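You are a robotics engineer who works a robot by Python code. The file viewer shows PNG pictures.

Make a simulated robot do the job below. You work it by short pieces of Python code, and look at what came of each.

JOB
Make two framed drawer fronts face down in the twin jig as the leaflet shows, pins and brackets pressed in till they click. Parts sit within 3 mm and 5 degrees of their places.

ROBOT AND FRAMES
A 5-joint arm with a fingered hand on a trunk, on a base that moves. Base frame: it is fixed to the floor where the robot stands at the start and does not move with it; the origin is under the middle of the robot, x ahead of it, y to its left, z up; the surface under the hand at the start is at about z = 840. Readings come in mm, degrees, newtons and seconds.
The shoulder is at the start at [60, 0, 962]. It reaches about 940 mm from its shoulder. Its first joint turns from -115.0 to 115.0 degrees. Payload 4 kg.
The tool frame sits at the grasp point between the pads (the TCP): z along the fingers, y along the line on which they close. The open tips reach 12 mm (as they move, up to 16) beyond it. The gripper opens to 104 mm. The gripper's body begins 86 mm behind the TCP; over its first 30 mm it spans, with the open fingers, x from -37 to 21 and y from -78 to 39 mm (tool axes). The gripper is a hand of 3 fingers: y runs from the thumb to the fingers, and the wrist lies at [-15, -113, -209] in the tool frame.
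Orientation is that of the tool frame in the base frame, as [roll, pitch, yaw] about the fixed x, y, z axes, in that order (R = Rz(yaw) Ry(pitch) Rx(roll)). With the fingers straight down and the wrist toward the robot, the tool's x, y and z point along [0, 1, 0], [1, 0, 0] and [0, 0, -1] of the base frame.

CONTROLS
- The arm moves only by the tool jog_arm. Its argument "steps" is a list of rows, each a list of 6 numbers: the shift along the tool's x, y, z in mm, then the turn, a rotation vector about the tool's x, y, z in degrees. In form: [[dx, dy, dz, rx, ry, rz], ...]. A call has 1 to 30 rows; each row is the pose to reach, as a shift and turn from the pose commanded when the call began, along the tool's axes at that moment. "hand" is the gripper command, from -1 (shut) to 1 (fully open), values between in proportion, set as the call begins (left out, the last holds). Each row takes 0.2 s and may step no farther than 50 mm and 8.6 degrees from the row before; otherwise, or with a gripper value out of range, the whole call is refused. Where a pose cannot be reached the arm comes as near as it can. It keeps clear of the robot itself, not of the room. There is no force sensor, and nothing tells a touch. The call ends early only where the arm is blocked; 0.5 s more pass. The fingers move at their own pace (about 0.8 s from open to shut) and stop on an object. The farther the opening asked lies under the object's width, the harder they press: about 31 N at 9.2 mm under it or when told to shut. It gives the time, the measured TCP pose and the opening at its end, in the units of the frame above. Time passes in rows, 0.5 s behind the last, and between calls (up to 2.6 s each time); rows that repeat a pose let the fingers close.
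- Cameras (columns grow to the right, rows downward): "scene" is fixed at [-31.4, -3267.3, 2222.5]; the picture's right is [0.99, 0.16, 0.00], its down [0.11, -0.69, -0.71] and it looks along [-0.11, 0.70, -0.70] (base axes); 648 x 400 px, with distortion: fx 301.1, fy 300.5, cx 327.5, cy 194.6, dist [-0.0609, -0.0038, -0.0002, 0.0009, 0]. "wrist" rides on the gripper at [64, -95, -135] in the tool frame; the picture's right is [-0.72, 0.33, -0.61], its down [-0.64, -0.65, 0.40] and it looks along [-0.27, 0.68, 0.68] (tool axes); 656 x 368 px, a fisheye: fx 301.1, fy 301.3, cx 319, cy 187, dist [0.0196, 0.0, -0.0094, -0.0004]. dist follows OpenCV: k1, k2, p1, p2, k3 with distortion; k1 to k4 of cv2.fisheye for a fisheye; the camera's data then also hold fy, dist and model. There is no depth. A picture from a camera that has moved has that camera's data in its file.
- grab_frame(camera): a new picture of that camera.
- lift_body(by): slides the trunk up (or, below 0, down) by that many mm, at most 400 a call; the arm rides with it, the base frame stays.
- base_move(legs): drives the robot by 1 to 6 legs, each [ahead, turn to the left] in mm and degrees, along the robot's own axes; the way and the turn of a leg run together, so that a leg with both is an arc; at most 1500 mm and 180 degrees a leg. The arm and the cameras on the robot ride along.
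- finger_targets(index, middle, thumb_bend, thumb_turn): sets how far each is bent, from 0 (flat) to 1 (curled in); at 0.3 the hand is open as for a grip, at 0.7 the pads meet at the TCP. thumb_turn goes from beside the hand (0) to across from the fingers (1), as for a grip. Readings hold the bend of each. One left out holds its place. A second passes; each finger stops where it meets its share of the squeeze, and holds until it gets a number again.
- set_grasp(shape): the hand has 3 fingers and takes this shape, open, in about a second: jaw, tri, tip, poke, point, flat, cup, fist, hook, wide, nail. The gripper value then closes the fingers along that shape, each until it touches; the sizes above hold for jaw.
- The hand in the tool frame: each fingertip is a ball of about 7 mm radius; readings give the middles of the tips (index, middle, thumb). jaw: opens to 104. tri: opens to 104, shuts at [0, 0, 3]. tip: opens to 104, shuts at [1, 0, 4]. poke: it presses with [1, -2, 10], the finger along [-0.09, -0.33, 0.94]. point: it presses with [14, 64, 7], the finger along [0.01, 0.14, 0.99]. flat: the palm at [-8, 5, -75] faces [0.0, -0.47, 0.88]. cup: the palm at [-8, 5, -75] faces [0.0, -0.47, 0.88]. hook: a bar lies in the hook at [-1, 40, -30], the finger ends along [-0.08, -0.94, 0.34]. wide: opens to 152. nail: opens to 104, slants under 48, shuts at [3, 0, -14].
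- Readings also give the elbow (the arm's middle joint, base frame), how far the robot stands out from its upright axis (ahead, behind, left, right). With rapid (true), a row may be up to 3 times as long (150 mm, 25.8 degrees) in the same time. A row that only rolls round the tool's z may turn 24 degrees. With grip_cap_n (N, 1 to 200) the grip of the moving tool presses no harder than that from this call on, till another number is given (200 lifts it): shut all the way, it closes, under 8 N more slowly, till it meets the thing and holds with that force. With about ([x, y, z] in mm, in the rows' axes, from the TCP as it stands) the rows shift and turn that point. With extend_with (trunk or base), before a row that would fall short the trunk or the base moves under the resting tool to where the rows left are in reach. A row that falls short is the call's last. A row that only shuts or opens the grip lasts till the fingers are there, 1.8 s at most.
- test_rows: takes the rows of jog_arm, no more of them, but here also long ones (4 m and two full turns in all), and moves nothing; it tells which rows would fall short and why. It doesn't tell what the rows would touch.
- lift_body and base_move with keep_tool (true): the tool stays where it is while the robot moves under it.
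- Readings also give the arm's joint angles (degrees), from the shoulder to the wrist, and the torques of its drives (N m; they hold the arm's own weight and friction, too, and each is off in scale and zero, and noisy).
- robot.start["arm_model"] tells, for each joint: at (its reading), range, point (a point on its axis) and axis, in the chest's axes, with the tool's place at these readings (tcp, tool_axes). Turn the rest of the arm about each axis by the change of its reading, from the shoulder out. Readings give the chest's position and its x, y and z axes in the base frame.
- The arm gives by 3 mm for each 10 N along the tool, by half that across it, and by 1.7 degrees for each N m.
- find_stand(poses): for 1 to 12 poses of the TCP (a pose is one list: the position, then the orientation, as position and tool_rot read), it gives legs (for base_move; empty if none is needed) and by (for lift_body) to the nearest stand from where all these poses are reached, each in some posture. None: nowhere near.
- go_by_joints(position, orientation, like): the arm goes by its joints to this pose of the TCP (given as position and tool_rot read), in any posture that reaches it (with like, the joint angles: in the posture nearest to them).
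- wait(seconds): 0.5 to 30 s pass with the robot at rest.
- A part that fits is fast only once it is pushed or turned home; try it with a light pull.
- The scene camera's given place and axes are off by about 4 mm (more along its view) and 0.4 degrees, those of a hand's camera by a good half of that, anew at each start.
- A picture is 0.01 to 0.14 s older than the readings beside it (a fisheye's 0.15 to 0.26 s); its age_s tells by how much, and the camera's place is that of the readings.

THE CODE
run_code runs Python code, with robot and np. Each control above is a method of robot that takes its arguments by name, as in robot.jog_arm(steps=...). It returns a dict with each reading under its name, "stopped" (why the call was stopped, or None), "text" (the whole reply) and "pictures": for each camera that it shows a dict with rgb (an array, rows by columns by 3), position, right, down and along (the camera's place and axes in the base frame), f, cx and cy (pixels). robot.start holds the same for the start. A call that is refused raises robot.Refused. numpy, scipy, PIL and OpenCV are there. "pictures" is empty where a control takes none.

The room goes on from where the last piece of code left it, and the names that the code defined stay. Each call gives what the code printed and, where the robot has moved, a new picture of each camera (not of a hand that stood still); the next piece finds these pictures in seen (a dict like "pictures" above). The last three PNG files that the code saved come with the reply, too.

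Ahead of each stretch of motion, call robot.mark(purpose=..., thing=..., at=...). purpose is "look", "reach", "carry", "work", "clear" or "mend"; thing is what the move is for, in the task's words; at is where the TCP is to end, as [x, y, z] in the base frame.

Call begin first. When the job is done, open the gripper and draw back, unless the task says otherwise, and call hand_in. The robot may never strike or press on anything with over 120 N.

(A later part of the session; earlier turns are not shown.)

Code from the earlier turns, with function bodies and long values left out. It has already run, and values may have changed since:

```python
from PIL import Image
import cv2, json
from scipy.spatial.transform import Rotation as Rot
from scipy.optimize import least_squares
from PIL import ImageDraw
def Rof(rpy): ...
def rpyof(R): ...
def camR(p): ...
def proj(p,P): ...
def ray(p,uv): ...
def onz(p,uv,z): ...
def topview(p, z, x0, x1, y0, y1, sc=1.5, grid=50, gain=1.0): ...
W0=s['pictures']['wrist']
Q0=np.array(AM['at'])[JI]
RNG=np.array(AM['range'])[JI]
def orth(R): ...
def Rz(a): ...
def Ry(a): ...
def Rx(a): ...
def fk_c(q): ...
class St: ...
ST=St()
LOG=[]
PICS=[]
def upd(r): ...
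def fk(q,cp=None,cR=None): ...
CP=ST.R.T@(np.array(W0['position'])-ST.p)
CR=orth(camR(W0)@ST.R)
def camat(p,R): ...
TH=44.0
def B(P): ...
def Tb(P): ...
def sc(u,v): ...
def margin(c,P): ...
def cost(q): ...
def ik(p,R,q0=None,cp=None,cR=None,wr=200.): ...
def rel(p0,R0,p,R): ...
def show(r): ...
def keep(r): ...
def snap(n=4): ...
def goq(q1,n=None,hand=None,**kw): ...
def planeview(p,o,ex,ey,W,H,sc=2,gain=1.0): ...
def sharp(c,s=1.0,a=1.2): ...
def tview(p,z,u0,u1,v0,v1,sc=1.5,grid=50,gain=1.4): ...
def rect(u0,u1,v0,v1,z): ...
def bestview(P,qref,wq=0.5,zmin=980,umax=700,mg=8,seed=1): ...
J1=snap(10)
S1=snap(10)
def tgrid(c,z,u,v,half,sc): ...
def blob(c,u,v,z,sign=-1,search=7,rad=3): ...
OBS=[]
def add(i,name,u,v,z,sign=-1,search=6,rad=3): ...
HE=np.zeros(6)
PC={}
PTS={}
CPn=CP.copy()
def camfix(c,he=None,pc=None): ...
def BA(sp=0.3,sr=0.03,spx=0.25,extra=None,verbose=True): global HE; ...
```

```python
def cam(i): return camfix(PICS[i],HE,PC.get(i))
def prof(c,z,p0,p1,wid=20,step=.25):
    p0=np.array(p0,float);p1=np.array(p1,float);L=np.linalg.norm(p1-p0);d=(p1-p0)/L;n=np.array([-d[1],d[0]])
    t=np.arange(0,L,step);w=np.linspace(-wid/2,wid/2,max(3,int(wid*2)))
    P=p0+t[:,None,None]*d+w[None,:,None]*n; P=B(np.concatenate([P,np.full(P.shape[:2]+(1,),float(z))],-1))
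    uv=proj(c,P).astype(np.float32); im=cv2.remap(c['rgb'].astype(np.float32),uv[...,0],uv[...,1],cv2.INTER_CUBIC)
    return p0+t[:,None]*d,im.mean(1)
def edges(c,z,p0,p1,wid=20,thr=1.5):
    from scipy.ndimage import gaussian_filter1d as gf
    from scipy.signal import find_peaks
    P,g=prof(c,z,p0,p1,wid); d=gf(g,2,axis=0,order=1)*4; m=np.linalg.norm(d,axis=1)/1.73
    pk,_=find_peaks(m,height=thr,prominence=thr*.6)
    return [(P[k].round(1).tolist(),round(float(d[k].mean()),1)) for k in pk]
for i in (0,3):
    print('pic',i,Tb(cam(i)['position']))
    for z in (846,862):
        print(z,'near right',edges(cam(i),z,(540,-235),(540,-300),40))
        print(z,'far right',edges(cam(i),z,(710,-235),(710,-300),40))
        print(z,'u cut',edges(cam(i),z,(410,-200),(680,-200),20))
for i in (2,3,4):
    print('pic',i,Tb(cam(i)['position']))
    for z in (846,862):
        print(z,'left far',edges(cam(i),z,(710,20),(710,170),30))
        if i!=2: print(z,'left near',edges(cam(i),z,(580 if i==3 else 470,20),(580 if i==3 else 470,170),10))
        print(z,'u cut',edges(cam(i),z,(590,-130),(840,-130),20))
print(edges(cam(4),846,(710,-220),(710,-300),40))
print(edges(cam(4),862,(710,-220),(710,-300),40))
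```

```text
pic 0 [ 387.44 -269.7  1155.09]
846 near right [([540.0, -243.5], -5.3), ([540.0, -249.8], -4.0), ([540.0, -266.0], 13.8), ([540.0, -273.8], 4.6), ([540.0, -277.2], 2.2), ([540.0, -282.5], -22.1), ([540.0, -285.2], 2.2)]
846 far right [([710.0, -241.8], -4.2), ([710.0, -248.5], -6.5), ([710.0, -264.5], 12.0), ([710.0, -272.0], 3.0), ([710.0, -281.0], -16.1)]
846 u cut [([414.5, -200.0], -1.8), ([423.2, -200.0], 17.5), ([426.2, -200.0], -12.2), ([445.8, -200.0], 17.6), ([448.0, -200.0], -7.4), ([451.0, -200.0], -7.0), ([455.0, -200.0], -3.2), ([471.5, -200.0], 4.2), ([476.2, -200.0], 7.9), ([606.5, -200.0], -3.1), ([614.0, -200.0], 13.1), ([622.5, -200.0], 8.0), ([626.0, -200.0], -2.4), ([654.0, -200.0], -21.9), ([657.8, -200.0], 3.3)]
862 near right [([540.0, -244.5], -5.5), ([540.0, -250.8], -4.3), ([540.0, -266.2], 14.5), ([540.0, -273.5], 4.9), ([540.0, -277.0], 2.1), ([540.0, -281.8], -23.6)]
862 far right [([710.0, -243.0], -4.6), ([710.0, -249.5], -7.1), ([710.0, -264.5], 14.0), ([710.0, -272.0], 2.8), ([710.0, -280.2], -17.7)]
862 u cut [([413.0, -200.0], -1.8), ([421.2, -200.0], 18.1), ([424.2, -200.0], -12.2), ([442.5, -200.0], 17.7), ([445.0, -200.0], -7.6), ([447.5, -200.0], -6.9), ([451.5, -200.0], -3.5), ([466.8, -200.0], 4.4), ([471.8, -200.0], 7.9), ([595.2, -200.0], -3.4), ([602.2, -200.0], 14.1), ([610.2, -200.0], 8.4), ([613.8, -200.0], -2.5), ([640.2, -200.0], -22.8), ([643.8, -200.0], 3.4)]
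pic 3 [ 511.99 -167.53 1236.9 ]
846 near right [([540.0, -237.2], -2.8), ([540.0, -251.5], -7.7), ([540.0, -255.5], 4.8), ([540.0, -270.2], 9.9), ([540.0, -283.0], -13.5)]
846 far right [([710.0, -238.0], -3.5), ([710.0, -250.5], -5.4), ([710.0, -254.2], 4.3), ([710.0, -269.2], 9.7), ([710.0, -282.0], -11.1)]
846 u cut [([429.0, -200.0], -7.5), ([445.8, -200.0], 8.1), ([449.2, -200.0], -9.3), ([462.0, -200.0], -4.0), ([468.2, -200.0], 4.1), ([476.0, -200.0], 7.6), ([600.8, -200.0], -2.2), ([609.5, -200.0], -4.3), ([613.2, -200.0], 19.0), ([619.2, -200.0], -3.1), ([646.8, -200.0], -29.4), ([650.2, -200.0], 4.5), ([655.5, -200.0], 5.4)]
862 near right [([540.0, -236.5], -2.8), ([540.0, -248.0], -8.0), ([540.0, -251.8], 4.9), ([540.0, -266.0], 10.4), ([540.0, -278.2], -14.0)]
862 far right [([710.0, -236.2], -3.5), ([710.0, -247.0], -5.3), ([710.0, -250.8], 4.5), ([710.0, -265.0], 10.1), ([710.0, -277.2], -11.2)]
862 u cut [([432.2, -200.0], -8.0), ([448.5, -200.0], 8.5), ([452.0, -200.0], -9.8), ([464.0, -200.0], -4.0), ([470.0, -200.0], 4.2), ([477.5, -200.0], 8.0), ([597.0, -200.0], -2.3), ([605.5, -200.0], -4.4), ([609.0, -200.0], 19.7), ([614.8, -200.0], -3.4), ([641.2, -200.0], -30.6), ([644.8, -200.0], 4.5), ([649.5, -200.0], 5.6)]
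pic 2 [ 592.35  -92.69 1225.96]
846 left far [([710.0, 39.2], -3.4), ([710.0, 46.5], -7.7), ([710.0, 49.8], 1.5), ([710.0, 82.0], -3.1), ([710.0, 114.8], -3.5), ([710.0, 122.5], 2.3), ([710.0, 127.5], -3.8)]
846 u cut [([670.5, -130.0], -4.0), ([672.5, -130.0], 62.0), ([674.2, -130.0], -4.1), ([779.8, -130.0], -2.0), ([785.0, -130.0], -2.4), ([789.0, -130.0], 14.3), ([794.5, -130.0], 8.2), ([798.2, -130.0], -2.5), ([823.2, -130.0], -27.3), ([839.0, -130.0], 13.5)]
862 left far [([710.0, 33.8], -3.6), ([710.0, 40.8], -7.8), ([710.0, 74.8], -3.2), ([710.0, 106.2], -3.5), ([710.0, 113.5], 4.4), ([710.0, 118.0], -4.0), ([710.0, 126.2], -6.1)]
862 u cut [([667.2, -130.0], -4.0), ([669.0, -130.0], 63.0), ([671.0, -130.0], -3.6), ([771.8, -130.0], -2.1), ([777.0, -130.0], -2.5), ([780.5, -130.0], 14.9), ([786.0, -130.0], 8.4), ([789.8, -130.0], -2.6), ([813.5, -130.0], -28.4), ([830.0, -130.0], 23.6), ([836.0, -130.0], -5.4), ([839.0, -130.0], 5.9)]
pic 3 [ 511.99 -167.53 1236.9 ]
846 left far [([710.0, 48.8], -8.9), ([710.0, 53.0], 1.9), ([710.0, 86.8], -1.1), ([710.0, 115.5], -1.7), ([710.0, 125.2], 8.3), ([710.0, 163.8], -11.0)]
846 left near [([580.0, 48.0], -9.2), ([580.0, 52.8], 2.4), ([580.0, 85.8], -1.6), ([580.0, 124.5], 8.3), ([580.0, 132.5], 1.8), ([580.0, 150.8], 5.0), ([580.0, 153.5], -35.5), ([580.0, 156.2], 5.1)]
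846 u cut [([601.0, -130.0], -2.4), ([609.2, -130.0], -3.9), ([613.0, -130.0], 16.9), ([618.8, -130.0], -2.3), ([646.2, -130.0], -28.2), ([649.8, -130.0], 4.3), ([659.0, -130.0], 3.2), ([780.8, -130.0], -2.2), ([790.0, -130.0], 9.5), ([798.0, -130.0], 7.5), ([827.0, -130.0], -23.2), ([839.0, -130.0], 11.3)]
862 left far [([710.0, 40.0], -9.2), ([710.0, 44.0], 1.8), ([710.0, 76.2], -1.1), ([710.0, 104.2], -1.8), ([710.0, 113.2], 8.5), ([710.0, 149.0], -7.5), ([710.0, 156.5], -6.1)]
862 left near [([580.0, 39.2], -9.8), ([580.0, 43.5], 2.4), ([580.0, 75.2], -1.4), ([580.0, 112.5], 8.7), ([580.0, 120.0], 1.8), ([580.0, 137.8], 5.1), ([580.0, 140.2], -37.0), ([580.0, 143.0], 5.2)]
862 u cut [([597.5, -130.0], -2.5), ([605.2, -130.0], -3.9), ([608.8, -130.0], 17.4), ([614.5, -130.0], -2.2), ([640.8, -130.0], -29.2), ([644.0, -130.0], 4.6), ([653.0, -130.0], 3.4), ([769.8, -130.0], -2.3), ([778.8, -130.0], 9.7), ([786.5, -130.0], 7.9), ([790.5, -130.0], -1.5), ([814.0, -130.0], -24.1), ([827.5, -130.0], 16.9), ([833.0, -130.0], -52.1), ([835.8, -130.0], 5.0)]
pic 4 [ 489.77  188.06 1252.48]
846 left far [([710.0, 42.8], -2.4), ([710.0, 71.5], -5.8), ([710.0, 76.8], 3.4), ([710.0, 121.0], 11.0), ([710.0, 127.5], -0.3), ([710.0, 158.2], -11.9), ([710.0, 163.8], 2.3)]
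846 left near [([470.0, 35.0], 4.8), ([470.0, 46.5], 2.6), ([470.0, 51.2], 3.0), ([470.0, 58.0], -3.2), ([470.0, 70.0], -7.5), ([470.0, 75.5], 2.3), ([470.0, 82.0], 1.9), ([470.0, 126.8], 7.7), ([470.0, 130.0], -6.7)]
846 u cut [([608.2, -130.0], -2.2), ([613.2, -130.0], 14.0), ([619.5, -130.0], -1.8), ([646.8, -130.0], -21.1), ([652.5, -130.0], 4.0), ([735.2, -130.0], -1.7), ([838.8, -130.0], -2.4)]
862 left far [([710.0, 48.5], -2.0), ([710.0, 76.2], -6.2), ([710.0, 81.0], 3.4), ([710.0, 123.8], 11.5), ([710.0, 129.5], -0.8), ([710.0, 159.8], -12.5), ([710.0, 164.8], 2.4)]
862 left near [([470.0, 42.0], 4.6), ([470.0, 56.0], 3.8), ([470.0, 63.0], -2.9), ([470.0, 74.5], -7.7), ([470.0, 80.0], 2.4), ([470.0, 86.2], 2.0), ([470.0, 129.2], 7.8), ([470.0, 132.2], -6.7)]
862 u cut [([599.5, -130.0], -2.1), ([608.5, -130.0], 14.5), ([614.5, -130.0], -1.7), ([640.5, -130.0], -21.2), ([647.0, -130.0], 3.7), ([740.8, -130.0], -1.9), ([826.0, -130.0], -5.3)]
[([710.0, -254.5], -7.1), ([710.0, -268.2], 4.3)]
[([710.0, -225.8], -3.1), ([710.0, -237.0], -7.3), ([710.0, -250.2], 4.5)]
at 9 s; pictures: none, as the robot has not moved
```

```python
def head(): return np.degrees(np.arctan2(ST.cR[1,0],ST.cR[0,0]))-TH
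def bpose(): t=Tb(ST.cp); return np.array([t[0],t[1],head()])
def chest(b,z=None): return B([b[0],b[1],ST.cp[2] if z is None else z]),Rz(b[2]+TH)
def arc(b,d,t):
    h=np.radians(b[2]+t/2); ch=d*np.sinc(np.radians(t)/2/np.pi)
    return np.array([b[0]+ch*np.cos(h),b[1]+ch*np.sin(h),b[2]+t])
def clear(b):
    # free gap round the base (radius 326): front legs, shelf, left wall
    def box(u0,u1,v0,v1): return np.hypot(max(u0-b[0],0,b[0]-u1),max(v0-b[1],0,b[1]-v1))
    return min(box(470,540,-705,-630),box(470,540,395,470),box(555,900,-700,470),750-b[1])-326
def dirv(a): return B([np.cos(np.radians(a)),np.sin(np.radians(a)),0])
def ik5(m,g,P,G,q0=None,cp=None,cR=None):
    # tool point m at P, tool direction g along G (base frame)
    q0=ST.q if q0 is None else q0; g=g/np.linalg.norm(g); G=G/np.linalg.norm(G)
    def f(q):
        p,R=fk(q,cp,cR); return np.r_[p+R@m-P,(R@g-G)*200]
    r=least_squares(f,np.clip(q0,RNG[:,0]+.01,RNG[:,1]-.01),bounds=(RNG[:,0],RNG[:,1]))
    return r.x,np.abs(r.fun).max()
def guess(P,b,roll=0,flip=False):
    d=Tb(P)[:2]-b[:2]; a=np.degrees(np.arctan2(d[1],d[0]))-b[2]; a=(a+180)%360-180
    return np.array([-a,40,70,100 if flip else 20,roll])
def tilt(q,cp=None,cR=None): return np.degrees(np.arccos(-fk(q,cp,cR)[1][2,2]))
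m0=np.array([1,0,7.]); g0=np.array([0,1.,0])
for b in ([130,-520,100],[130,-560,100]):
    b=np.array(b,float); cp,cR=chest(b,1112)
    P=B([660,140,848.5]); q,e=ik5(m0,g0,P,dirv(90),guess(P,b,-40),cp,cR); print(b,clear(b),q,e,tilt(q,cp,cR))
    Rg=fk(q,cp,cR)[1]
    for nm,rot,P2,b2,flip in (('LN',-90,B([484,-102,854]),np.array([190,100,66.]),0),('LF',90,B([570,-102,854]),np.array([190,170,66.]),1)):
        cp2,cR2=chest(b2,1112); R2=Rz(rot)@Rg
        q2,e1,e2=ik(P2-R2@m0,R2,guess(P2,b2,q[4]+180*flip,flip),cp2,cR2); print('  ',nm,clear(b2),q2,e1,e2)
```

```text
[ 130. -520.  100.] 31.35136770411276 [ 50.36  68.62  56.98   2.23 -54.18] 1.0800249583553523e-12 39.82299765031154
   LN 39.0 [106.26  21.5  147.   -22.36 -52.72] 0.6482904454759345 [-0.18 18.34 -0.98]
   LF 33.200501113236214 [111.44  70.53  52.16 109.37 122.91] 0.047422152025726735 [ 2.29 -0.06 -3.29]
[ 130. -560.  100.] 21.131099154195624 [ 48.71  77.56  37.79  14.18 -51.54] 2.220446049250313e-14 37.14359894293435
   LN 39.0 [106.39  21.47 147.   -22.44 -51.66] 0.5835565400414542 [-1.37 16.44 -1.59]
   LF 33.200501113236214 [111.31  68.54  55.2  106.55 124.53] 0.05885114344521239 [ 3.04 -0.07 -4.09]
at 9 s; pictures: none, as the robot has not moved
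```

```python
def two_arcs(b0,b1):
    def f(x): return arc(arc(b0,x[0],x[1]),x[0],x[2])-b1
    d=b1[:2]-b0[:2]; best=None
    for sg in (1,-1):
        r=least_squares(f,[sg*np.linalg.norm(d)/2,0,0]); c=abs(r.x[1])+abs(r.x[2])+1e3*r.cost
        if best is None or c<best[0]: best=(c,r.x)
    x=best[1]; return [[float(x[0]),float(x[1])],[float(x[0]),float(x[2])]]
def pathclear(b,legs):
    m=1e9
    for d,t in legs:
        m=min(m,min(clear(arc(b,d*k,t*k)) for k in np.linspace(0,1,21))); b=arc(b,d,t)
    return m,b
def drive(legs,**kw):
    m,b=pathclear(bpose(),legs); assert m>5,m
    r=upd(robot.base_move(legs=legs,**kw)); show(r); print('planned',b,'got',bpose(),'clear',m); return r
robot.mark(purpose='reach',thing='long strip for the near bay',at=[float(x) for x in B([660,140,849])])
r=upd(robot.lift_body(by=150,keep_tool=True)); show(r)
r=upd(robot.set_grasp(shape='tip')); print(r['text'])
legs=two_arcs(bpose(),np.array([126,-425,-25.])); print(legs,pathclear(bpose(),legs))
r=drive(legs); print(r['text'])
c=snap(6)
Image.fromarray(c['rgb']).resize((1312,736),Image.LANCZOS).save('a.png')
```

```text
t 11.4 stop None T [ 558.37  144.75 1089.9 ] rpy [-167.1, -5.7, 138.7] w 103.6 q [-61.4  17.3  96.   41.8  13.9] tau [ -0.5  -13.33  -8.22  -0.59   0.05] base [ 0.4  0.5 -0.1] cz 1110.5
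clock: 12.3
position: [302.0, 493.2, 1091.5]
tool_rot: [-167.2, -5.9, 138.6]
gripper_width: 98.0
shape: tip
bend: [0.31, 0.92, 0.3, 0.97]
fingertips: [[-0.3, 57.9, 2.2], [-9.2, -3.4, -45.7], [0.7, -58.8, 2.5]]
joint angles: [-61.4, 17.3, 0.0, 96.0, 0.0, 41.9, 13.9]
joint torques: [-0.58, -12.87, -0.44, -7.95, 0.12, -0.63, 0.05]
elbow: [125.8, 119.7, 1425.2]
trunk travel left (down, up): [-625.0, 365.0]
robot x, y, heading: [0.4, 0.5, -0.1]
stands out: [364.0, 286.0, 547.0, 326.0]
chest position: [-0.6, 0.0, 1110.4]
chest axes: [[1.0, 0.0, 0.0], [0.0, 1.0, -0.0002], [0.0, 0.0002, 1.0]]
[[240.95642901038582, -68.21242201858503], [240.95642901038582, 87.21242201858503]] (np.float64(74.45099575353782), array([ 126., -425.,  -25.]))
t 19.6 stop None T [ 609.96 -112.48 1091.8 ] rpy [-167.3, -5.7, 157.3] w 97.6 q [-61.4  17.2  96.   42.   13.9] tau [ -0.89 -13.16  -7.65  -0.7    0.08] base [ 386.4 -221.    18.5] cz 1109.3
planned [ 126. -425.  -25.] got [ 124.66 -428.31  -25.35] clear 74.45099575353782
clock: 19.6
position: [516.9, 342.8, 1091.8]
tool_rot: [-167.3, -5.7, 157.3]
gripper_width: 97.6
shape: tip
bend: [0.31, 0.93, 0.3, 0.97]
fingertips: [[-0.3, 57.9, 2.2], [-9.2, -4.0, -46.1], [-0.2, -59.9, 2.1]]
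joint angles: [-61.4, 17.2, 0.0, 96.0, 0.0, 42.0, 13.9]
joint torques: [-0.89, -13.16, -0.35, -7.65, 0.11, -0.7, 0.08]
elbow: [466.1, -68.2, 1424.7]
trunk travel left (down, up): [-623.0, 367.0]
robot x, y, heading: [386.4, -221.0, 18.5]
stands out: [364.0, 286.0, 547.0, 326.0]
chest position: [387.2, -221.5, 1109.3]
chest axes: [[0.9475, 0.3198, -0.0002], [-0.3198, 0.9475, -0.0001], [0.0002, 0.0002, 1.0]]
cut short: leg 2
pic 5
at 22 s; pictures: scene, wrist, a.png
```

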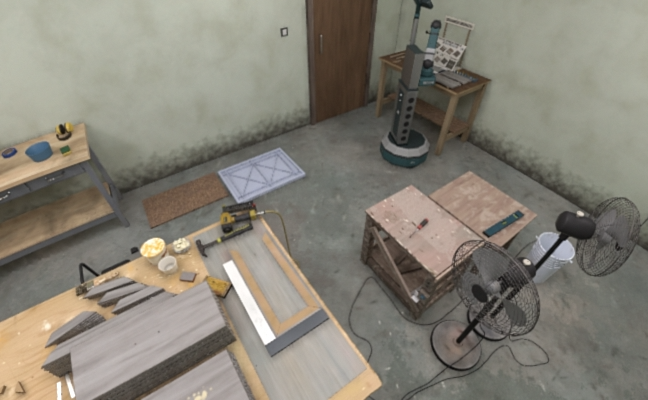

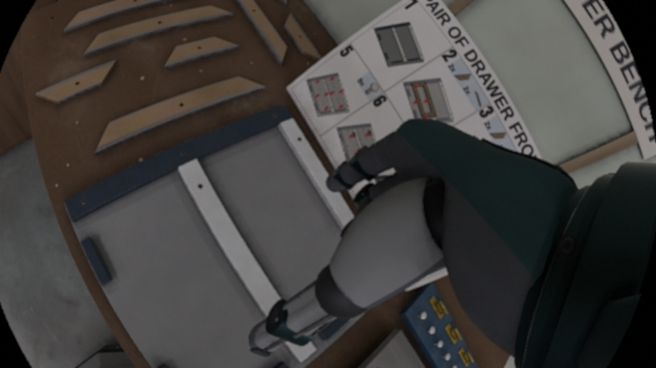

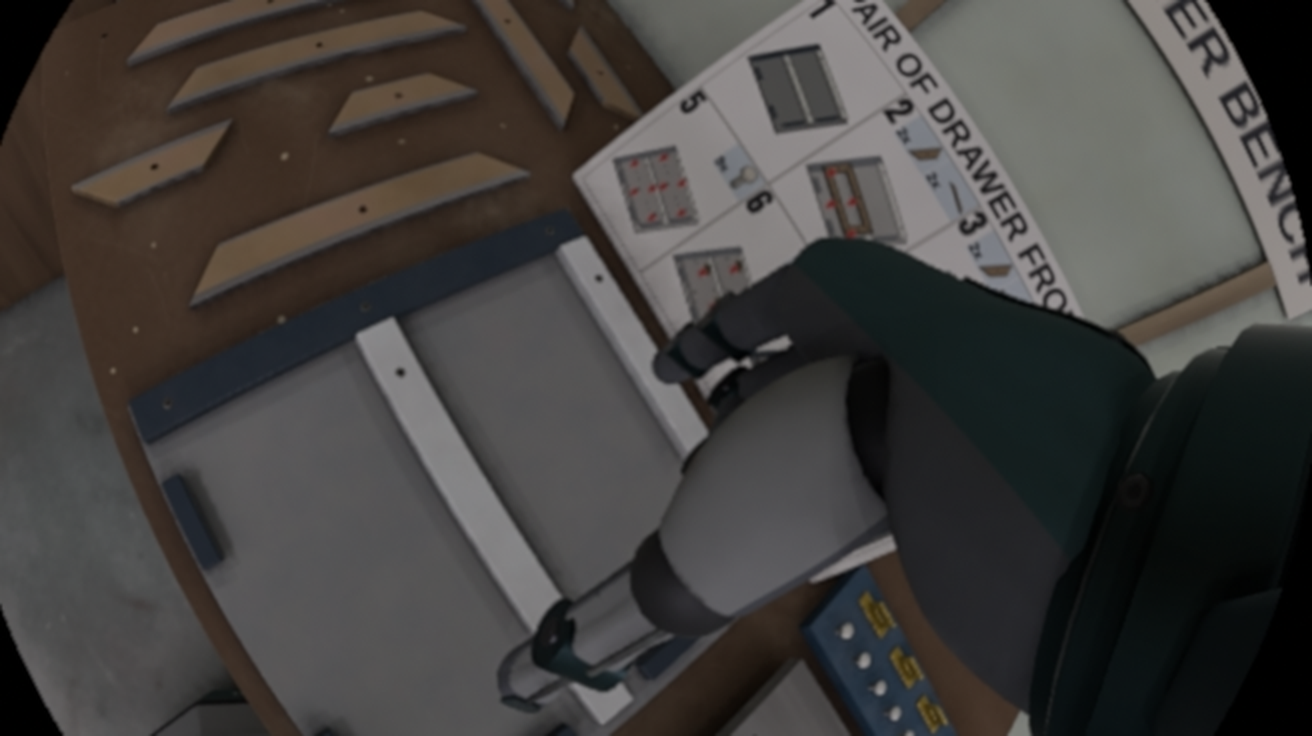

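```python
SIGN={}
for o in OBS:
    if o[1] not in PTS:
        z=841.5 if o[1].startswith('sp') else 850.5 if o[1][0] in 'LS' else 862.
        PTS[o[1]]=onz(cam(o[0]),o[2],z)[0]
def auto(i,names,search=5,minr=5):
    c=cam(i)
    for n in names:
        t=Tb(PTS[n]); sp=n.startswith('sp')
        if margin(c,PTS[n][None])[0]<-25: continue
        d=np.linalg.norm(PTS[n]-c['position'])
        b=blob(c,t[0],t[1],t[2],1 if sp else -1,search,2 if sp else 3)
        if b is None or b[2]<minr: print(n,'weak',None if b is None else b[2]); continue
        OBS[:]=[o for o in OBS if not(o[0]==i and o[1]==n)]
        OBS.append((i,n,b[0],B([*b[1],t[2]]))); print(n,b[1]-t[:2],round(float(b[2]),1),end=' | ')
    print()
auto(5,['L1','L2','L4','S1','S2','S3','mL','fL','sp2','sp3','sp4','sp5','sp6','sp7','sp8','sp9','sp10'])
BA()
```

```text
L1 [-2.38  1.65] 19.9 | L2 [-2.67  3.9 ] 14.3 | L4 [-1.52  4.8 ] 8.5 | S1 [-3.22  1.84] 20.5 | S2 [-2.42  3.15] 11.2 | S3 [-0.58  3.88] 5.3 | mL [-2.43  0.04] 36.3 | fL [-0.24  2.05] 29.4 | sp2 [-2.85 -0.04] 15.6 | sp3 [-3.   -0.53] 16.0 | sp4 [-4.53 -5.14] 7.7 | sp5 [-2.87  2.01] 14.6 | sp6 [-2.27  3.29] 8.8 | sp7 [-2.5   2.32] 7.3 | sp8 [-2.67  1.09] 13.5 | sp9 [-3.16  1.07] 10.4 | sp10 weak 4.8842583

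HE [ 0.04 -2.97  0.38 -0.25 -0.09 -0.07] sd [0.76 0.79 0.9  0.1  0.07 0.08] cost 45.97551917995665 67
0 [-0.07  0.43 -0.36  0.02  0.04  0.01] rms 0.1 max 0.33
2 [ 0.22 -0.14  0.1  -0.04 -0.03 -0.  ] rms 0.22 max 0.63
3 [ 0.04 -0.31  0.68 -0.01 -0.03 -0.01] rms 0.13 max 0.47
4 [-0.44 -0.26  0.07  0.01  0.02 -0.  ] rms 0.11 max 0.34
5 [ 0.17  0.35 -0.36  0.   -0.   -0.02] rms 0.38 max 1.74
pfL [ 689.87 -352.4   880.69] 1.4
pfb1 [ 690.24 -391.39  880.48] 1.4
pfb2 [ 690.12 -422.91  880.97] 1.4
pfb3 [ 690.38 -539.53  881.63] 1.5
pfb4 [ 690.37 -570.56  882.16] 1.8
pfR [ 690.48 -609.04  882.46] 1.8
pfF [ 744.26 -480.14  882.34] 1.7
pfN [ 635.92 -481.29  881.23] 1.5
pnL [ 501.17 -353.79  879.51] 1.6
mR [ 625.42 -223.45  862.74] 1.3
sp1 [ 509.56 -294.07  842.56] 1.8
fR [ 800.76 -222.93  862.74] 2.6
fL [799.19   5.65 864.09] 3.5
mL [624.8    6.16 861.79] 3.3
L1 [658.6  137.76 851.56] 1.4
sp2 [467.1  126.12 842.3 ] 1.3
sp3 [441.3  106.11 842.25] 1.4
sp4 [944.53 149.26 832.2 ] 1.9
L2 [685.77 321.59 854.65] 1.7
L4 [881.17 306.11 855.34] 1.8
S1 [517.39 246.66 852.21] 1.6
S2 [731.64 236.95 854.  ] 1.5
S3 [947.3  214.96 854.32] 1.8
sp5 [621.03 216.41 843.74] 1.5
sp6 [718.72 272.82 845.02] 1.6
sp7 [718.35 194.56 844.18] 1.5
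sp8 [569.27  83.93 843.08] 1.4
sp9 [499.63 184.14 842.53] 1.5
at 22 s; pictures: none, as the robot has not moved
```

```python
OBS[:]=[o for o in OBS if o[1]!='sp4']; PTS.pop('sp4')
def hval(w): return float(w/52-1)
P=B([659,138,849+55]); b=bpose()
q,e=ik5(m0,g0,P,dirv(90),guess(P,b,-40)); print(q,e,tilt(q))
print([Tb(fk(ST.q+(q-ST.q)*t)[0]).round() for t in np.linspace(0,1,5)])
r=goq(q,hand=hval(60)); print(r['text'])
c=snap(6)
Image.fromarray(c['rgb']).resize((1312,736),Image.LANCZOS).save('a.png')
tview(cam(len(PICS)-1),851,480,860,20,330,3).save('b.png')
```

```text
[-77.79  54.8   72.43   3.38 -49.76] 1.7053025658242404e-13 35.40209659228924
[array([ 608., -113., 1091.]), array([ 636.,  -51., 1050.]), array([ 654.,   13., 1005.]), array([661.,  77., 958.]), array([656., 138., 910.])]
t 27.5 stop None T [655.94 137.97 910.8 ] rpy [-179.8, 35.4, -135.9] w 62.3 q [-77.8  54.7  72.5   3.4 -49.8] tau [ -0.66 -19.77  -7.89  -0.88   0.1 ] base [ 386.4 -221.    18.5] cz 1109.4
clock: 27.5
position: [376.0, 554.9, 910.8]
tool_rot: [-179.8, 35.4, -135.9]
gripper_width: 62.3
shape: tip
bend: [0.46, 0.93, 0.45, 1.0]
fingertips: [[0.6, 37.4, 3.7], [-9.2, -4.0, -46.1], [0.7, -38.2, 2.8]]
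joint angles: [-77.8, 54.7, 0.0, 72.5, 0.0, 3.4, -49.8]
joint torques: [-0.66, -19.77, -0.5, -7.89, 0.11, -0.88, 0.1]
elbow: [411.0, 94.6, 1274.4]
joints allow a turn about the tool's z of: [0.0, 0.0]
trunk travel left (down, up): [-623.0, 367.0]
robot x, y, heading: [386.4, -221.0, 18.5]
stands out: [286.0, 286.0, 786.0, 326.0]
chest position: [386.9, -221.4, 1109.4]
chest axes: [[0.9475, 0.3197, 0.0], [-0.3197, 0.9475, -0.0003], [-0.0001, 0.0002, 1.0]]
pic 6
at 27 s; pictures: scene, wrist, a.png, b.png
```

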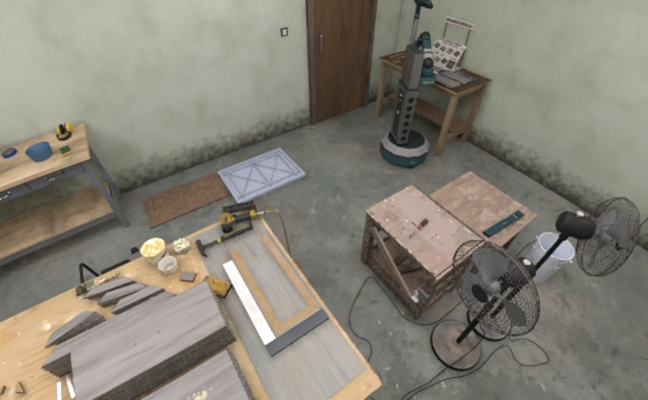

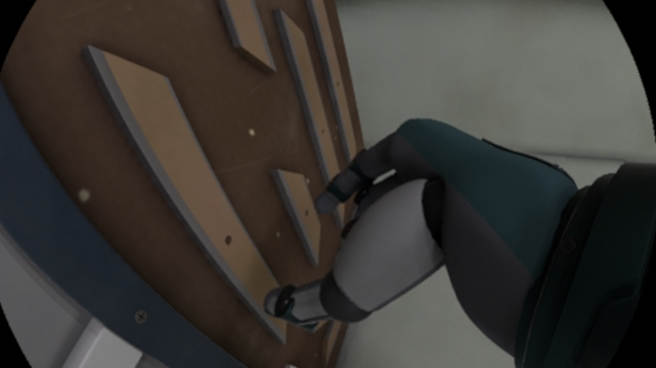

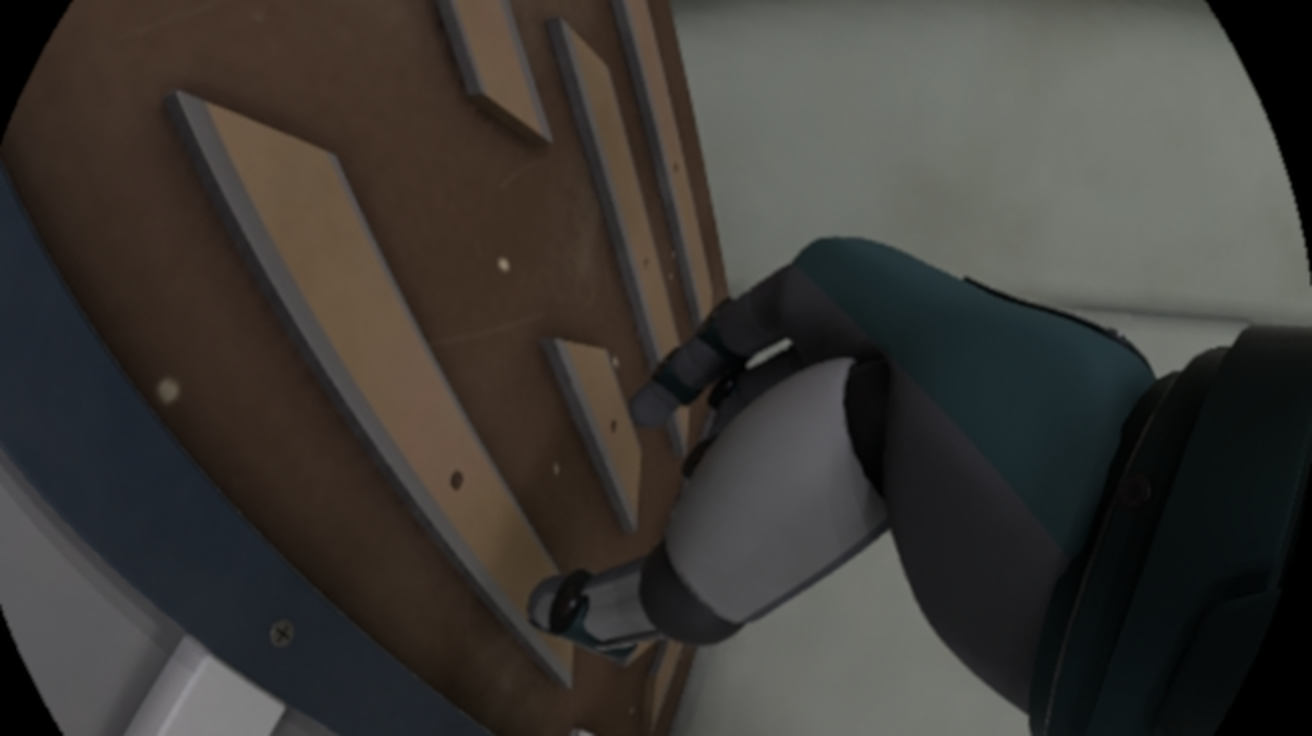

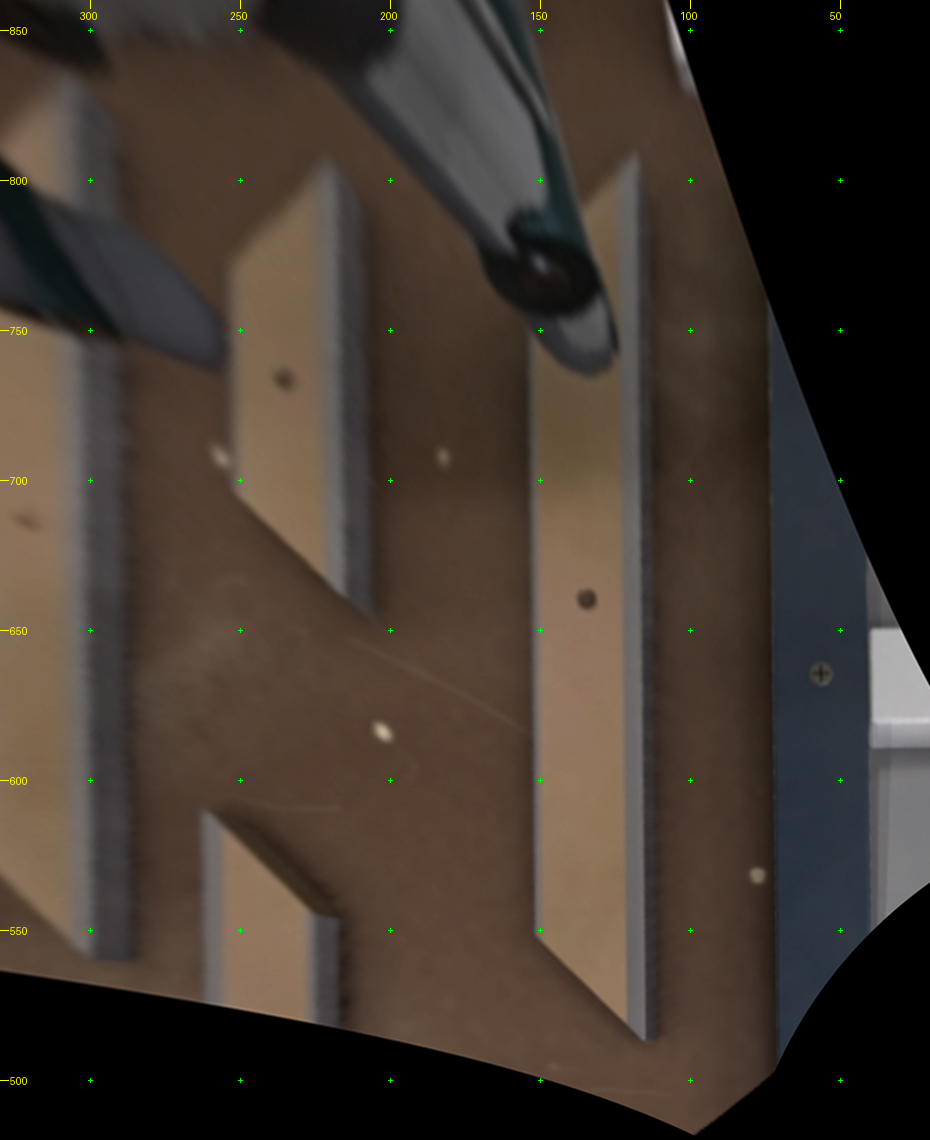

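```python
def tcam(he=None):
    he=HE if he is None else he
    M=CR@Rot.from_rotvec(np.radians(he[3:])).as_matrix().T
    c={k:W0[k] for k in('f','fy','cx','cy','dist','model')}; c.update(position=CPt+he[:3],right=M[0],down=M[1],along=M[2]); return c
for i,c in enumerate(PICS): print(i,c['tR'].T@(c['position']-c['tp']))
CPt=np.array([64.4,-95.4,-136.0])
def crop(c,uv,half=30,k=10,gain=2.0):
    x,y=uv; M=np.array([[1/k,0,x-half+.5/k],[0,1/k,y-half+.5/k]])
    im=cv2.warpAffine(c['rgb'],M,(int(2*half*k),int(2*half*k)),flags=cv2.INTER_CUBIC|cv2.WARP_INVERSE_MAP)
    return Image.fromarray(np.clip(im*gain,0,255).astype(np.uint8)),(lambda p:((np.array(p)-[x-half,y-half])*k-.5))
def circ(c,P,r,n=60):
    d=P-c['position']; L=np.linalg.norm(d); d=d/L; a=np.cross(d,[.3,.5,.8]); a/=np.linalg.norm(a); b=np.cross(d,a); t=np.linspace(0,2*np.pi,n)
    return proj(c,P+r*(np.cos(t)[:,None]*a+np.sin(t)[:,None]*b))
def hcat(ims):
    W=sum(i.width for i in ims); o=Image.new('RGB',(W,max(i.height for i in ims))); x=0
    for i in ims: o.paste(i,(x,0)); x+=i.width
    return o
def vcat(ims):
    H=sum(i.height for i in ims); o=Image.new('RGB',(max(i.width for i in ims),H)); y=0
    for i in ims: o.paste(i,(0,y)); y+=i.height
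    return o
rows=[]
for i in (3,6):
    ims=[]
    for j in (0,2):
        T=PICS[i]['tips'][j]; uv=proj(tcam(),T); im,f=crop(PICS[i],uv,28,11,2.5); d=ImageDraw.Draw(im)
        for he,col in ((HE,(255,0,0)),(np.zeros(6),(0,255,0))):
            for p in circ(tcam(he),T,7): d.ellipse([*(f(p)-1),*(f(p)+1)],fill=col)
        ims.append(im); print(i,T,uv)
    rows.append(hcat(ims))
vcat(rows).save('a.png')
auto(6,['L1','L2','S2','sp5','sp7','sp8'],search=7)
BA(sp=0.5,sr=0.05)
```

```text
0 [  61.85  -95.43 -136.04]
1 [  64.32  -95.41 -138.09]
2 [  64.32  -95.41 -138.09]
3 [  64.41  -95.47 -134.9 ]
4 [  65.58  -95.11 -136.9 ]
5 [  66.17  -97.54 -136.59]
6 [  63.03  -94.05 -137.46]
3 [ 6.  58.   3.1] [329.38 176.33]
3 [  0.7 -58.8   2.5] [265.89 330.41]
6 [ 0.6 37.4  3.7] [325.28 200.85]
6 [  0.7 -38.2   2.8] [281.41 296.78]
L1 [ 0.8  -4.01] 18.9 | L2 [-3.88 -8.11] 5.3 | S2 [-3.07 -6.11] 10.9 | sp5 [-0.17 -5.43] 26.1 | sp7 [-1.37 -5.25] 10.6 | sp8 [ 1.49 -4.32] 18.1 | 
HE [ 0.14  0.85 -1.24  0.24 -0.12  0.13] sd [0.67 0.65 0.99 0.1  0.08 0.08] cost 25.315834064722992 70
0 [-0.21  0.57 -0.63  0.02  0.07  0.03] rms 0.07 max 0.16
2 [ 0.36 -0.12  0.24  0.   -0.02 -0.02] rms 0.1 max 0.2
3 [-0.02 -0.33  1.58 -0.01 -0.1   0.04] rms 0.11 max 0.34
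4 [-0.05 -0.37 -0.   -0.    0.    0.02] rms 0.12 max 0.45
5 [ 0.25  0.19 -0.32 -0.03  0.01 -0.04] rms 0.12 max 0.26
6 [-0.32  0.1  -0.24  0.    0.02 -0.05] rms 0.17 max 0.53
pfL [ 690.07 -353.98  879.75] 1.6
pfb1 [ 690.36 -392.97  879.35] 1.7
pfb2 [ 690.19 -424.5   879.68] 1.7
pfb3 [ 690.3  -541.26  879.64] 1.8
pfb4 [ 690.34 -572.4   879.71] 2.1
pfR [ 690.48 -611.08  879.67] 2.2
pfF [ 744.28 -481.94  880.16] 2.0
pfN [ 635.75 -482.55  880.26] 1.8
pnL [ 501.42 -354.64  880.56] 1.8
mR [ 625.62 -224.93  863.35] 1.5
sp1 [ 509.65 -294.92  844.2 ] 2.0
fR [ 803.4 -225.2  858.1] 2.8
fL [804.15   6.85 857.27] 3.4
mL [626.07   5.79 859.77] 3.1
L1 [659.36 136.33 851.78] 1.3
sp2 [467.87 125.26 843.65] 1.5
sp3 [442.04 105.31 843.78] 1.5
L2 [687.09 321.17 851.66] 1.3
L4 [882.7  304.54 851.62] 1.8
S1 [518.51 245.76 851.95] 1.6
S2 [732.71 235.7  851.92] 1.3
S3 [948.32 213.09 850.66] 1.8
sp5 [622.1  215.23 842.62] 1.3
sp6 [720.   271.53 842.77] 1.7
sp7 [719.29 192.91 842.86] 1.3
sp8 [570.02  82.75 843.63] 1.5
sp9 [500.54 183.17 842.97] 1.6
at 27 s; pictures: a.png
```

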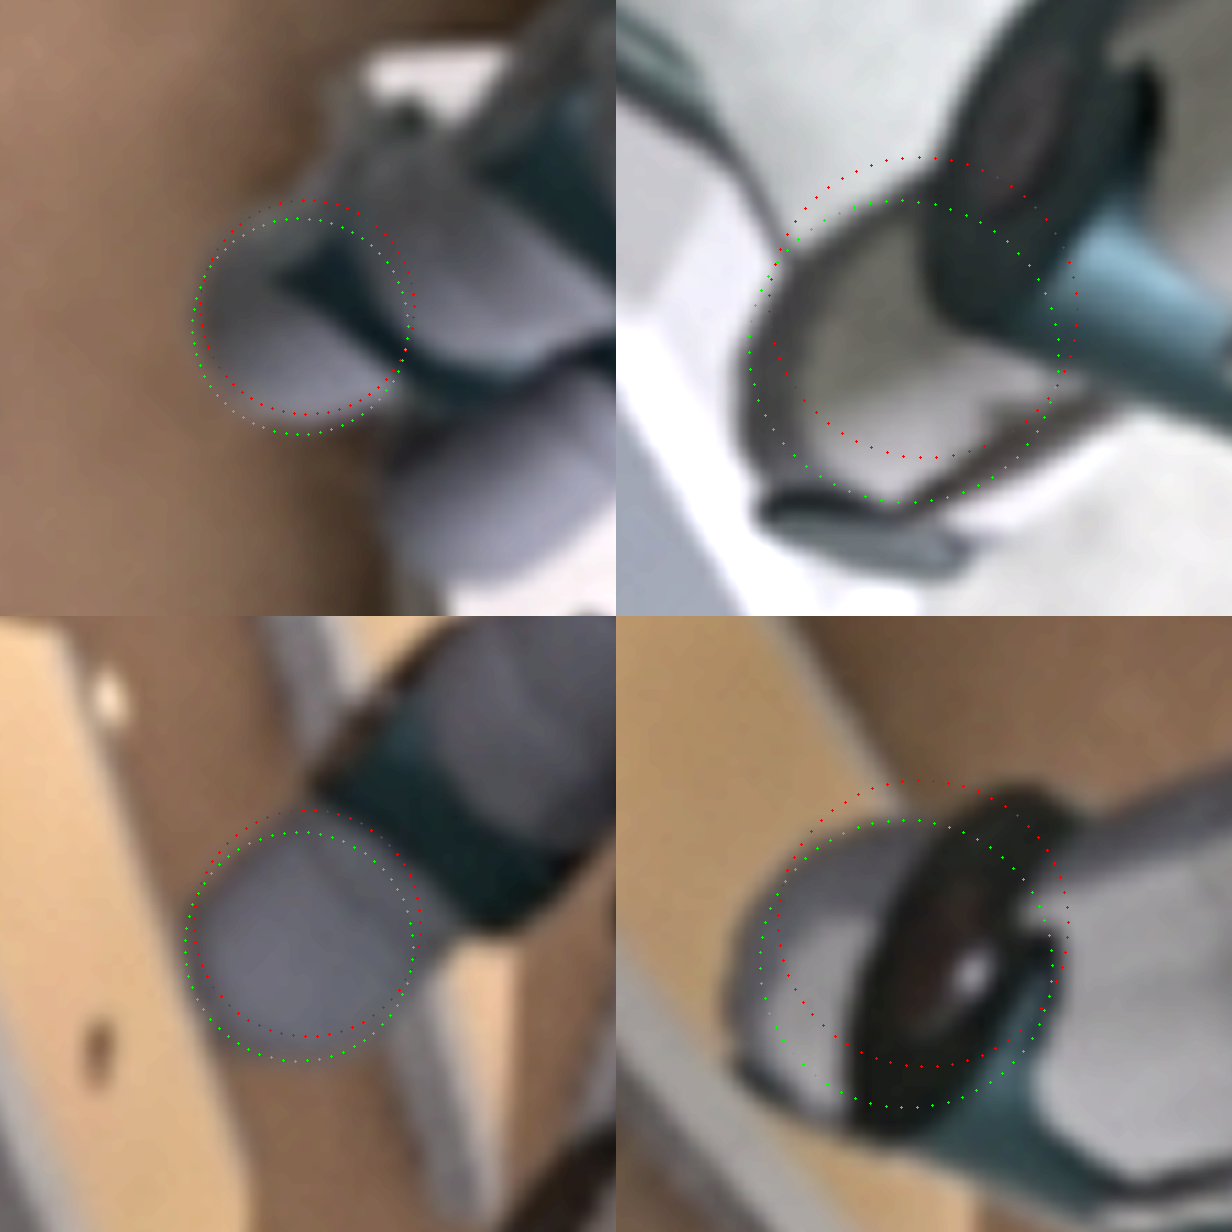

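```python
def runq(qs,hand=None,**kw):
    p0,R0=fk(ST.q); rows=[rel(p0,R0,*fk(q)) for q in qs]
    if hand is not None: kw['hand']=hand
    r=upd(robot.jog_arm(steps=rows,**kw)); show(r)
    ex=[l for l in r['text'].split('\n') if any(k in l for k in('short','block','stop','back'))]
    if ex: print(ex)
    return r
def ease(n): t=np.arange(1,n+1)/n; return t*t*(3-2*t)
def linq(m,g,P,G,n,q0=None,ts=None):
    q=ST.q.copy() if q0 is None else q0; p,R=fk(q); P0=p+R@m; G0=R@g/np.linalg.norm(g); out=[]
    for t in (ease(n) if ts is None else ts):
        q,e=ik5(m,g,P0+(P-P0)*t,G0+(G-G0)*t,q); assert e<.5,(e,q); out.append(q)
    return out
def tipsT():
    p,R=fk(ST.q); return Tb(p+ST.tips@R.T)
def stripfit(i,u,v,yaw,L,z=851.7):
    c=cam(i); a=np.radians(yaw); e=np.array([-np.sin(a),np.cos(a)]); n=np.array([np.cos(a),np.sin(a)]); C=np.array([u,v])
    for t in (-L,-L/2,L/2,L): print(t,[(round(float((np.array(p)-C)@n),1),g) for p,g in edges(c,z,C+e*t-n*32,C+e*t+n*32,8)])
stripfit(6,659.4,136.3,-90,100); stripfit(4,659.4,136.3,-90,100)
mt=np.array([0.6,0,3.4]); ZT=842.5
qs=linq(mt,g0,B([659.4,136.3,ZT+7.3]),dirv(90.5),7)
r=runq(qs); print(tipsT(),Tb(ST.p)-Tb(fk(ST.q)[0]))
c=snap(4); Image.fromarray(c['rgb']).resize((1312,736),Image.LANCZOS).save('a.png')
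```

```text
-100 [(-18.3, 20.9), (11.7, -4.5), (16.0, 2.1), (18.0, -24.8), (21.5, -2.2)]
-50.0 [(-18.3, 18.5), (11.5, -5.7), (15.7, 2.0), (17.7, -22.3), (21.5, -3.4)]
50.0 [(-18.7, 11.7), (11.3, 0.1), (17.7, -13.1), (21.5, -5.5), (24.5, 2.2)]
100 [(-29.3, -3.0), (3.0, 7.6), (8.3, 6.3), (17.5, -12.6), (21.7, -2.4)]
-100 [(-22.7, -3.1), (-18.5, 15.4), (11.7, -2.1), (18.0, -10.7)]
-50.0 [(-23.0, -2.8), (-18.5, 15.5), (11.7, -2.5), (18.0, -10.6)]
50.0 [(-24.3, -2.0), (-18.7, 12.9), (12.0, 0.8), (17.7, -11.5), (22.0, 2.2)]
100 [(-24.0, -2.5), (-18.7, 11.6), (9.5, -6.0), (30.0, 1.5)]
t 29.2 stop None T [658.   137.23 859.  ] rpy [179.1, 37.0, -136.2] w 61.3 q [-77.7  60.4  72.2  -3.4 -50.8] tau [ -0.58 -14.59  -3.32   0.55   0.1 ] base [ 386.4 -221.    18.5] cz 1110.5
[[659.66 174.17 856.52]
 [636.53 132.62 901.16]
 [658.36  99.16 855.74]] [ 1.15 -0.08  0.16]
pic 7
at 29 s; pictures: scene, wrist, a.png
```

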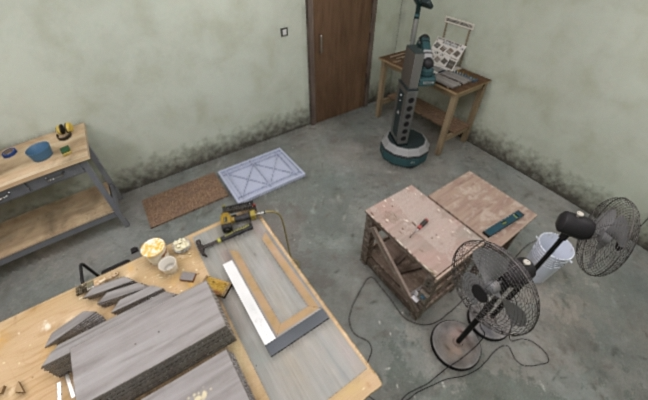

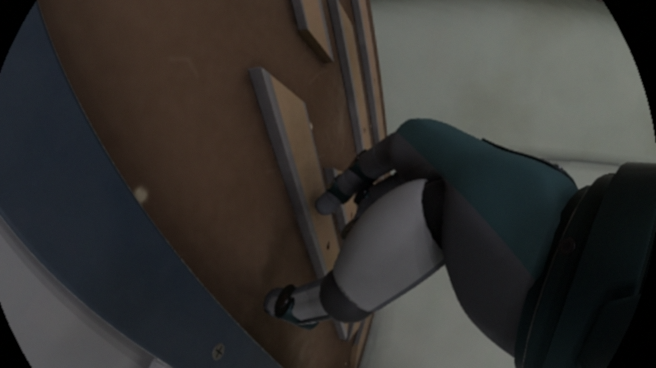

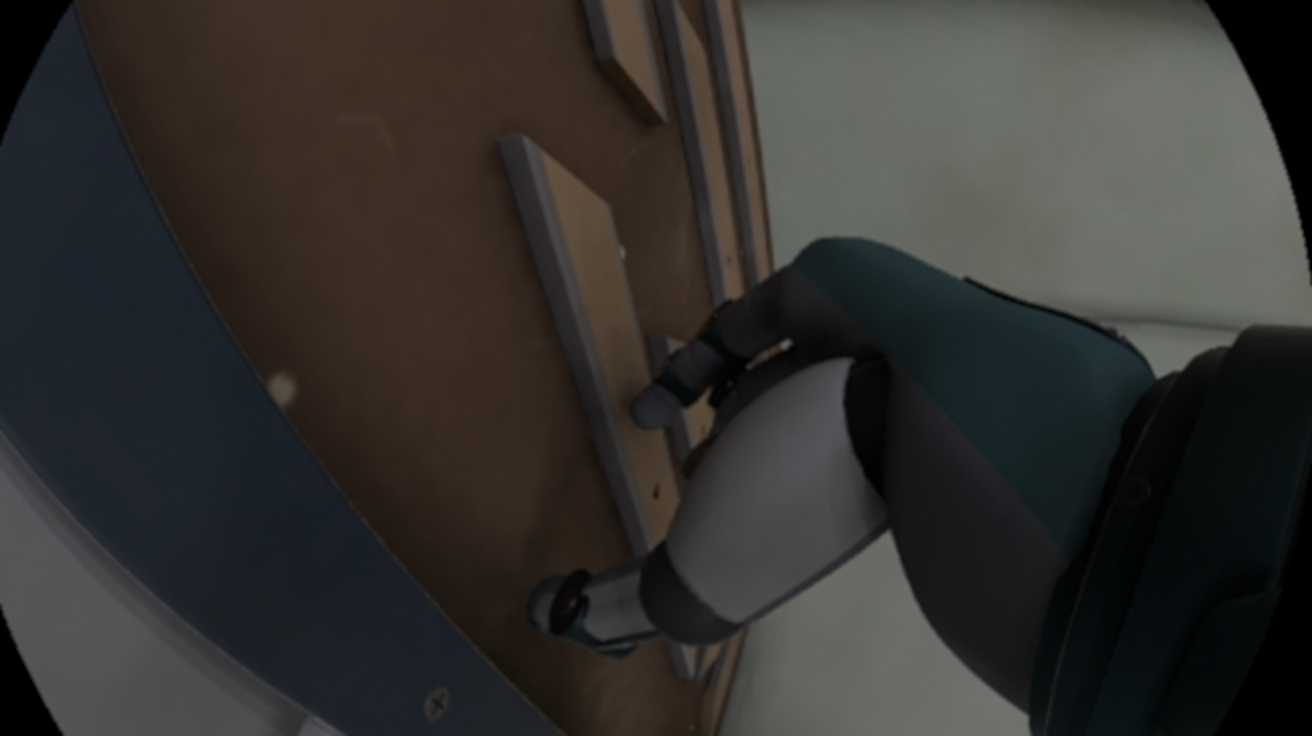

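```python
c=cam(7); print(Tb(c['position']),Tb(cam(6)['position']))
p,R=fk(ST.q); print('cam in fk',R.T@(PICS[7]['position']-p),np.degrees(Rot.from_matrix(orth(camR(PICS[7])@R).T@CR).as_rotvec()))
print(ST.r['text'])
print('L1 pred',proj(c,PTS['L1'])*2,'sp8',proj(c,PTS['sp8'])*2,'sp5',proj(c,PTS['sp5'])*2)
hcat([tview(c,851.7,480,860,20,260,2.6,gain=2),tview(c,843,480,860,20,260,2.6,gain=2)]).save('a.png')
crop(PICS[7],(310,250),80,7,3)[0].save('b.png')
```

```text
[523.79  42.6  930.12] [523.9   45.32 987.29]
cam in fk [  63.45  -93.39 -137.14] [0.02 0.03 0.07]
clock: 29.2
position: [378.0, 555.8, 859.0]
tool_rot: [179.1, 37.0, -136.2]
gripper_width: 61.3
shape: tip
bend: [0.47, 0.93, 0.45, 1.0]
fingertips: [[-0.9, 36.8, 4.1], [-9.2, -4.0, -46.1], [0.7, -38.2, 2.8]]
joint angles: [-77.7, 60.4, 0.0, 72.2, 0.0, -3.4, -50.8]
joint torques: [-0.58, -14.59, -0.42, -3.32, 0.13, 0.55, 0.1]
elbow: [408.4, 111.1, 1244.6]
joints allow a turn about the tool's z of: [0.0, 0.0]
trunk travel left (down, up): [-623.0, 367.0]
robot x, y, heading: [386.4, -221.0, 18.5]
stands out: [286.0, 286.0, 785.0, 326.0]
chest position: [386.6, -222.3, 1110.5]
chest axes: [[0.9475, 0.3197, 0.0004], [-0.3197, 0.9475, 0.0009], [-0.0001, -0.0009, 1.0]]
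L1 pred [587.83 498.84] sp8 [288.02 398.15] sp5 [621.57 255.02]
at 29 s; pictures: a.png, b.png
```

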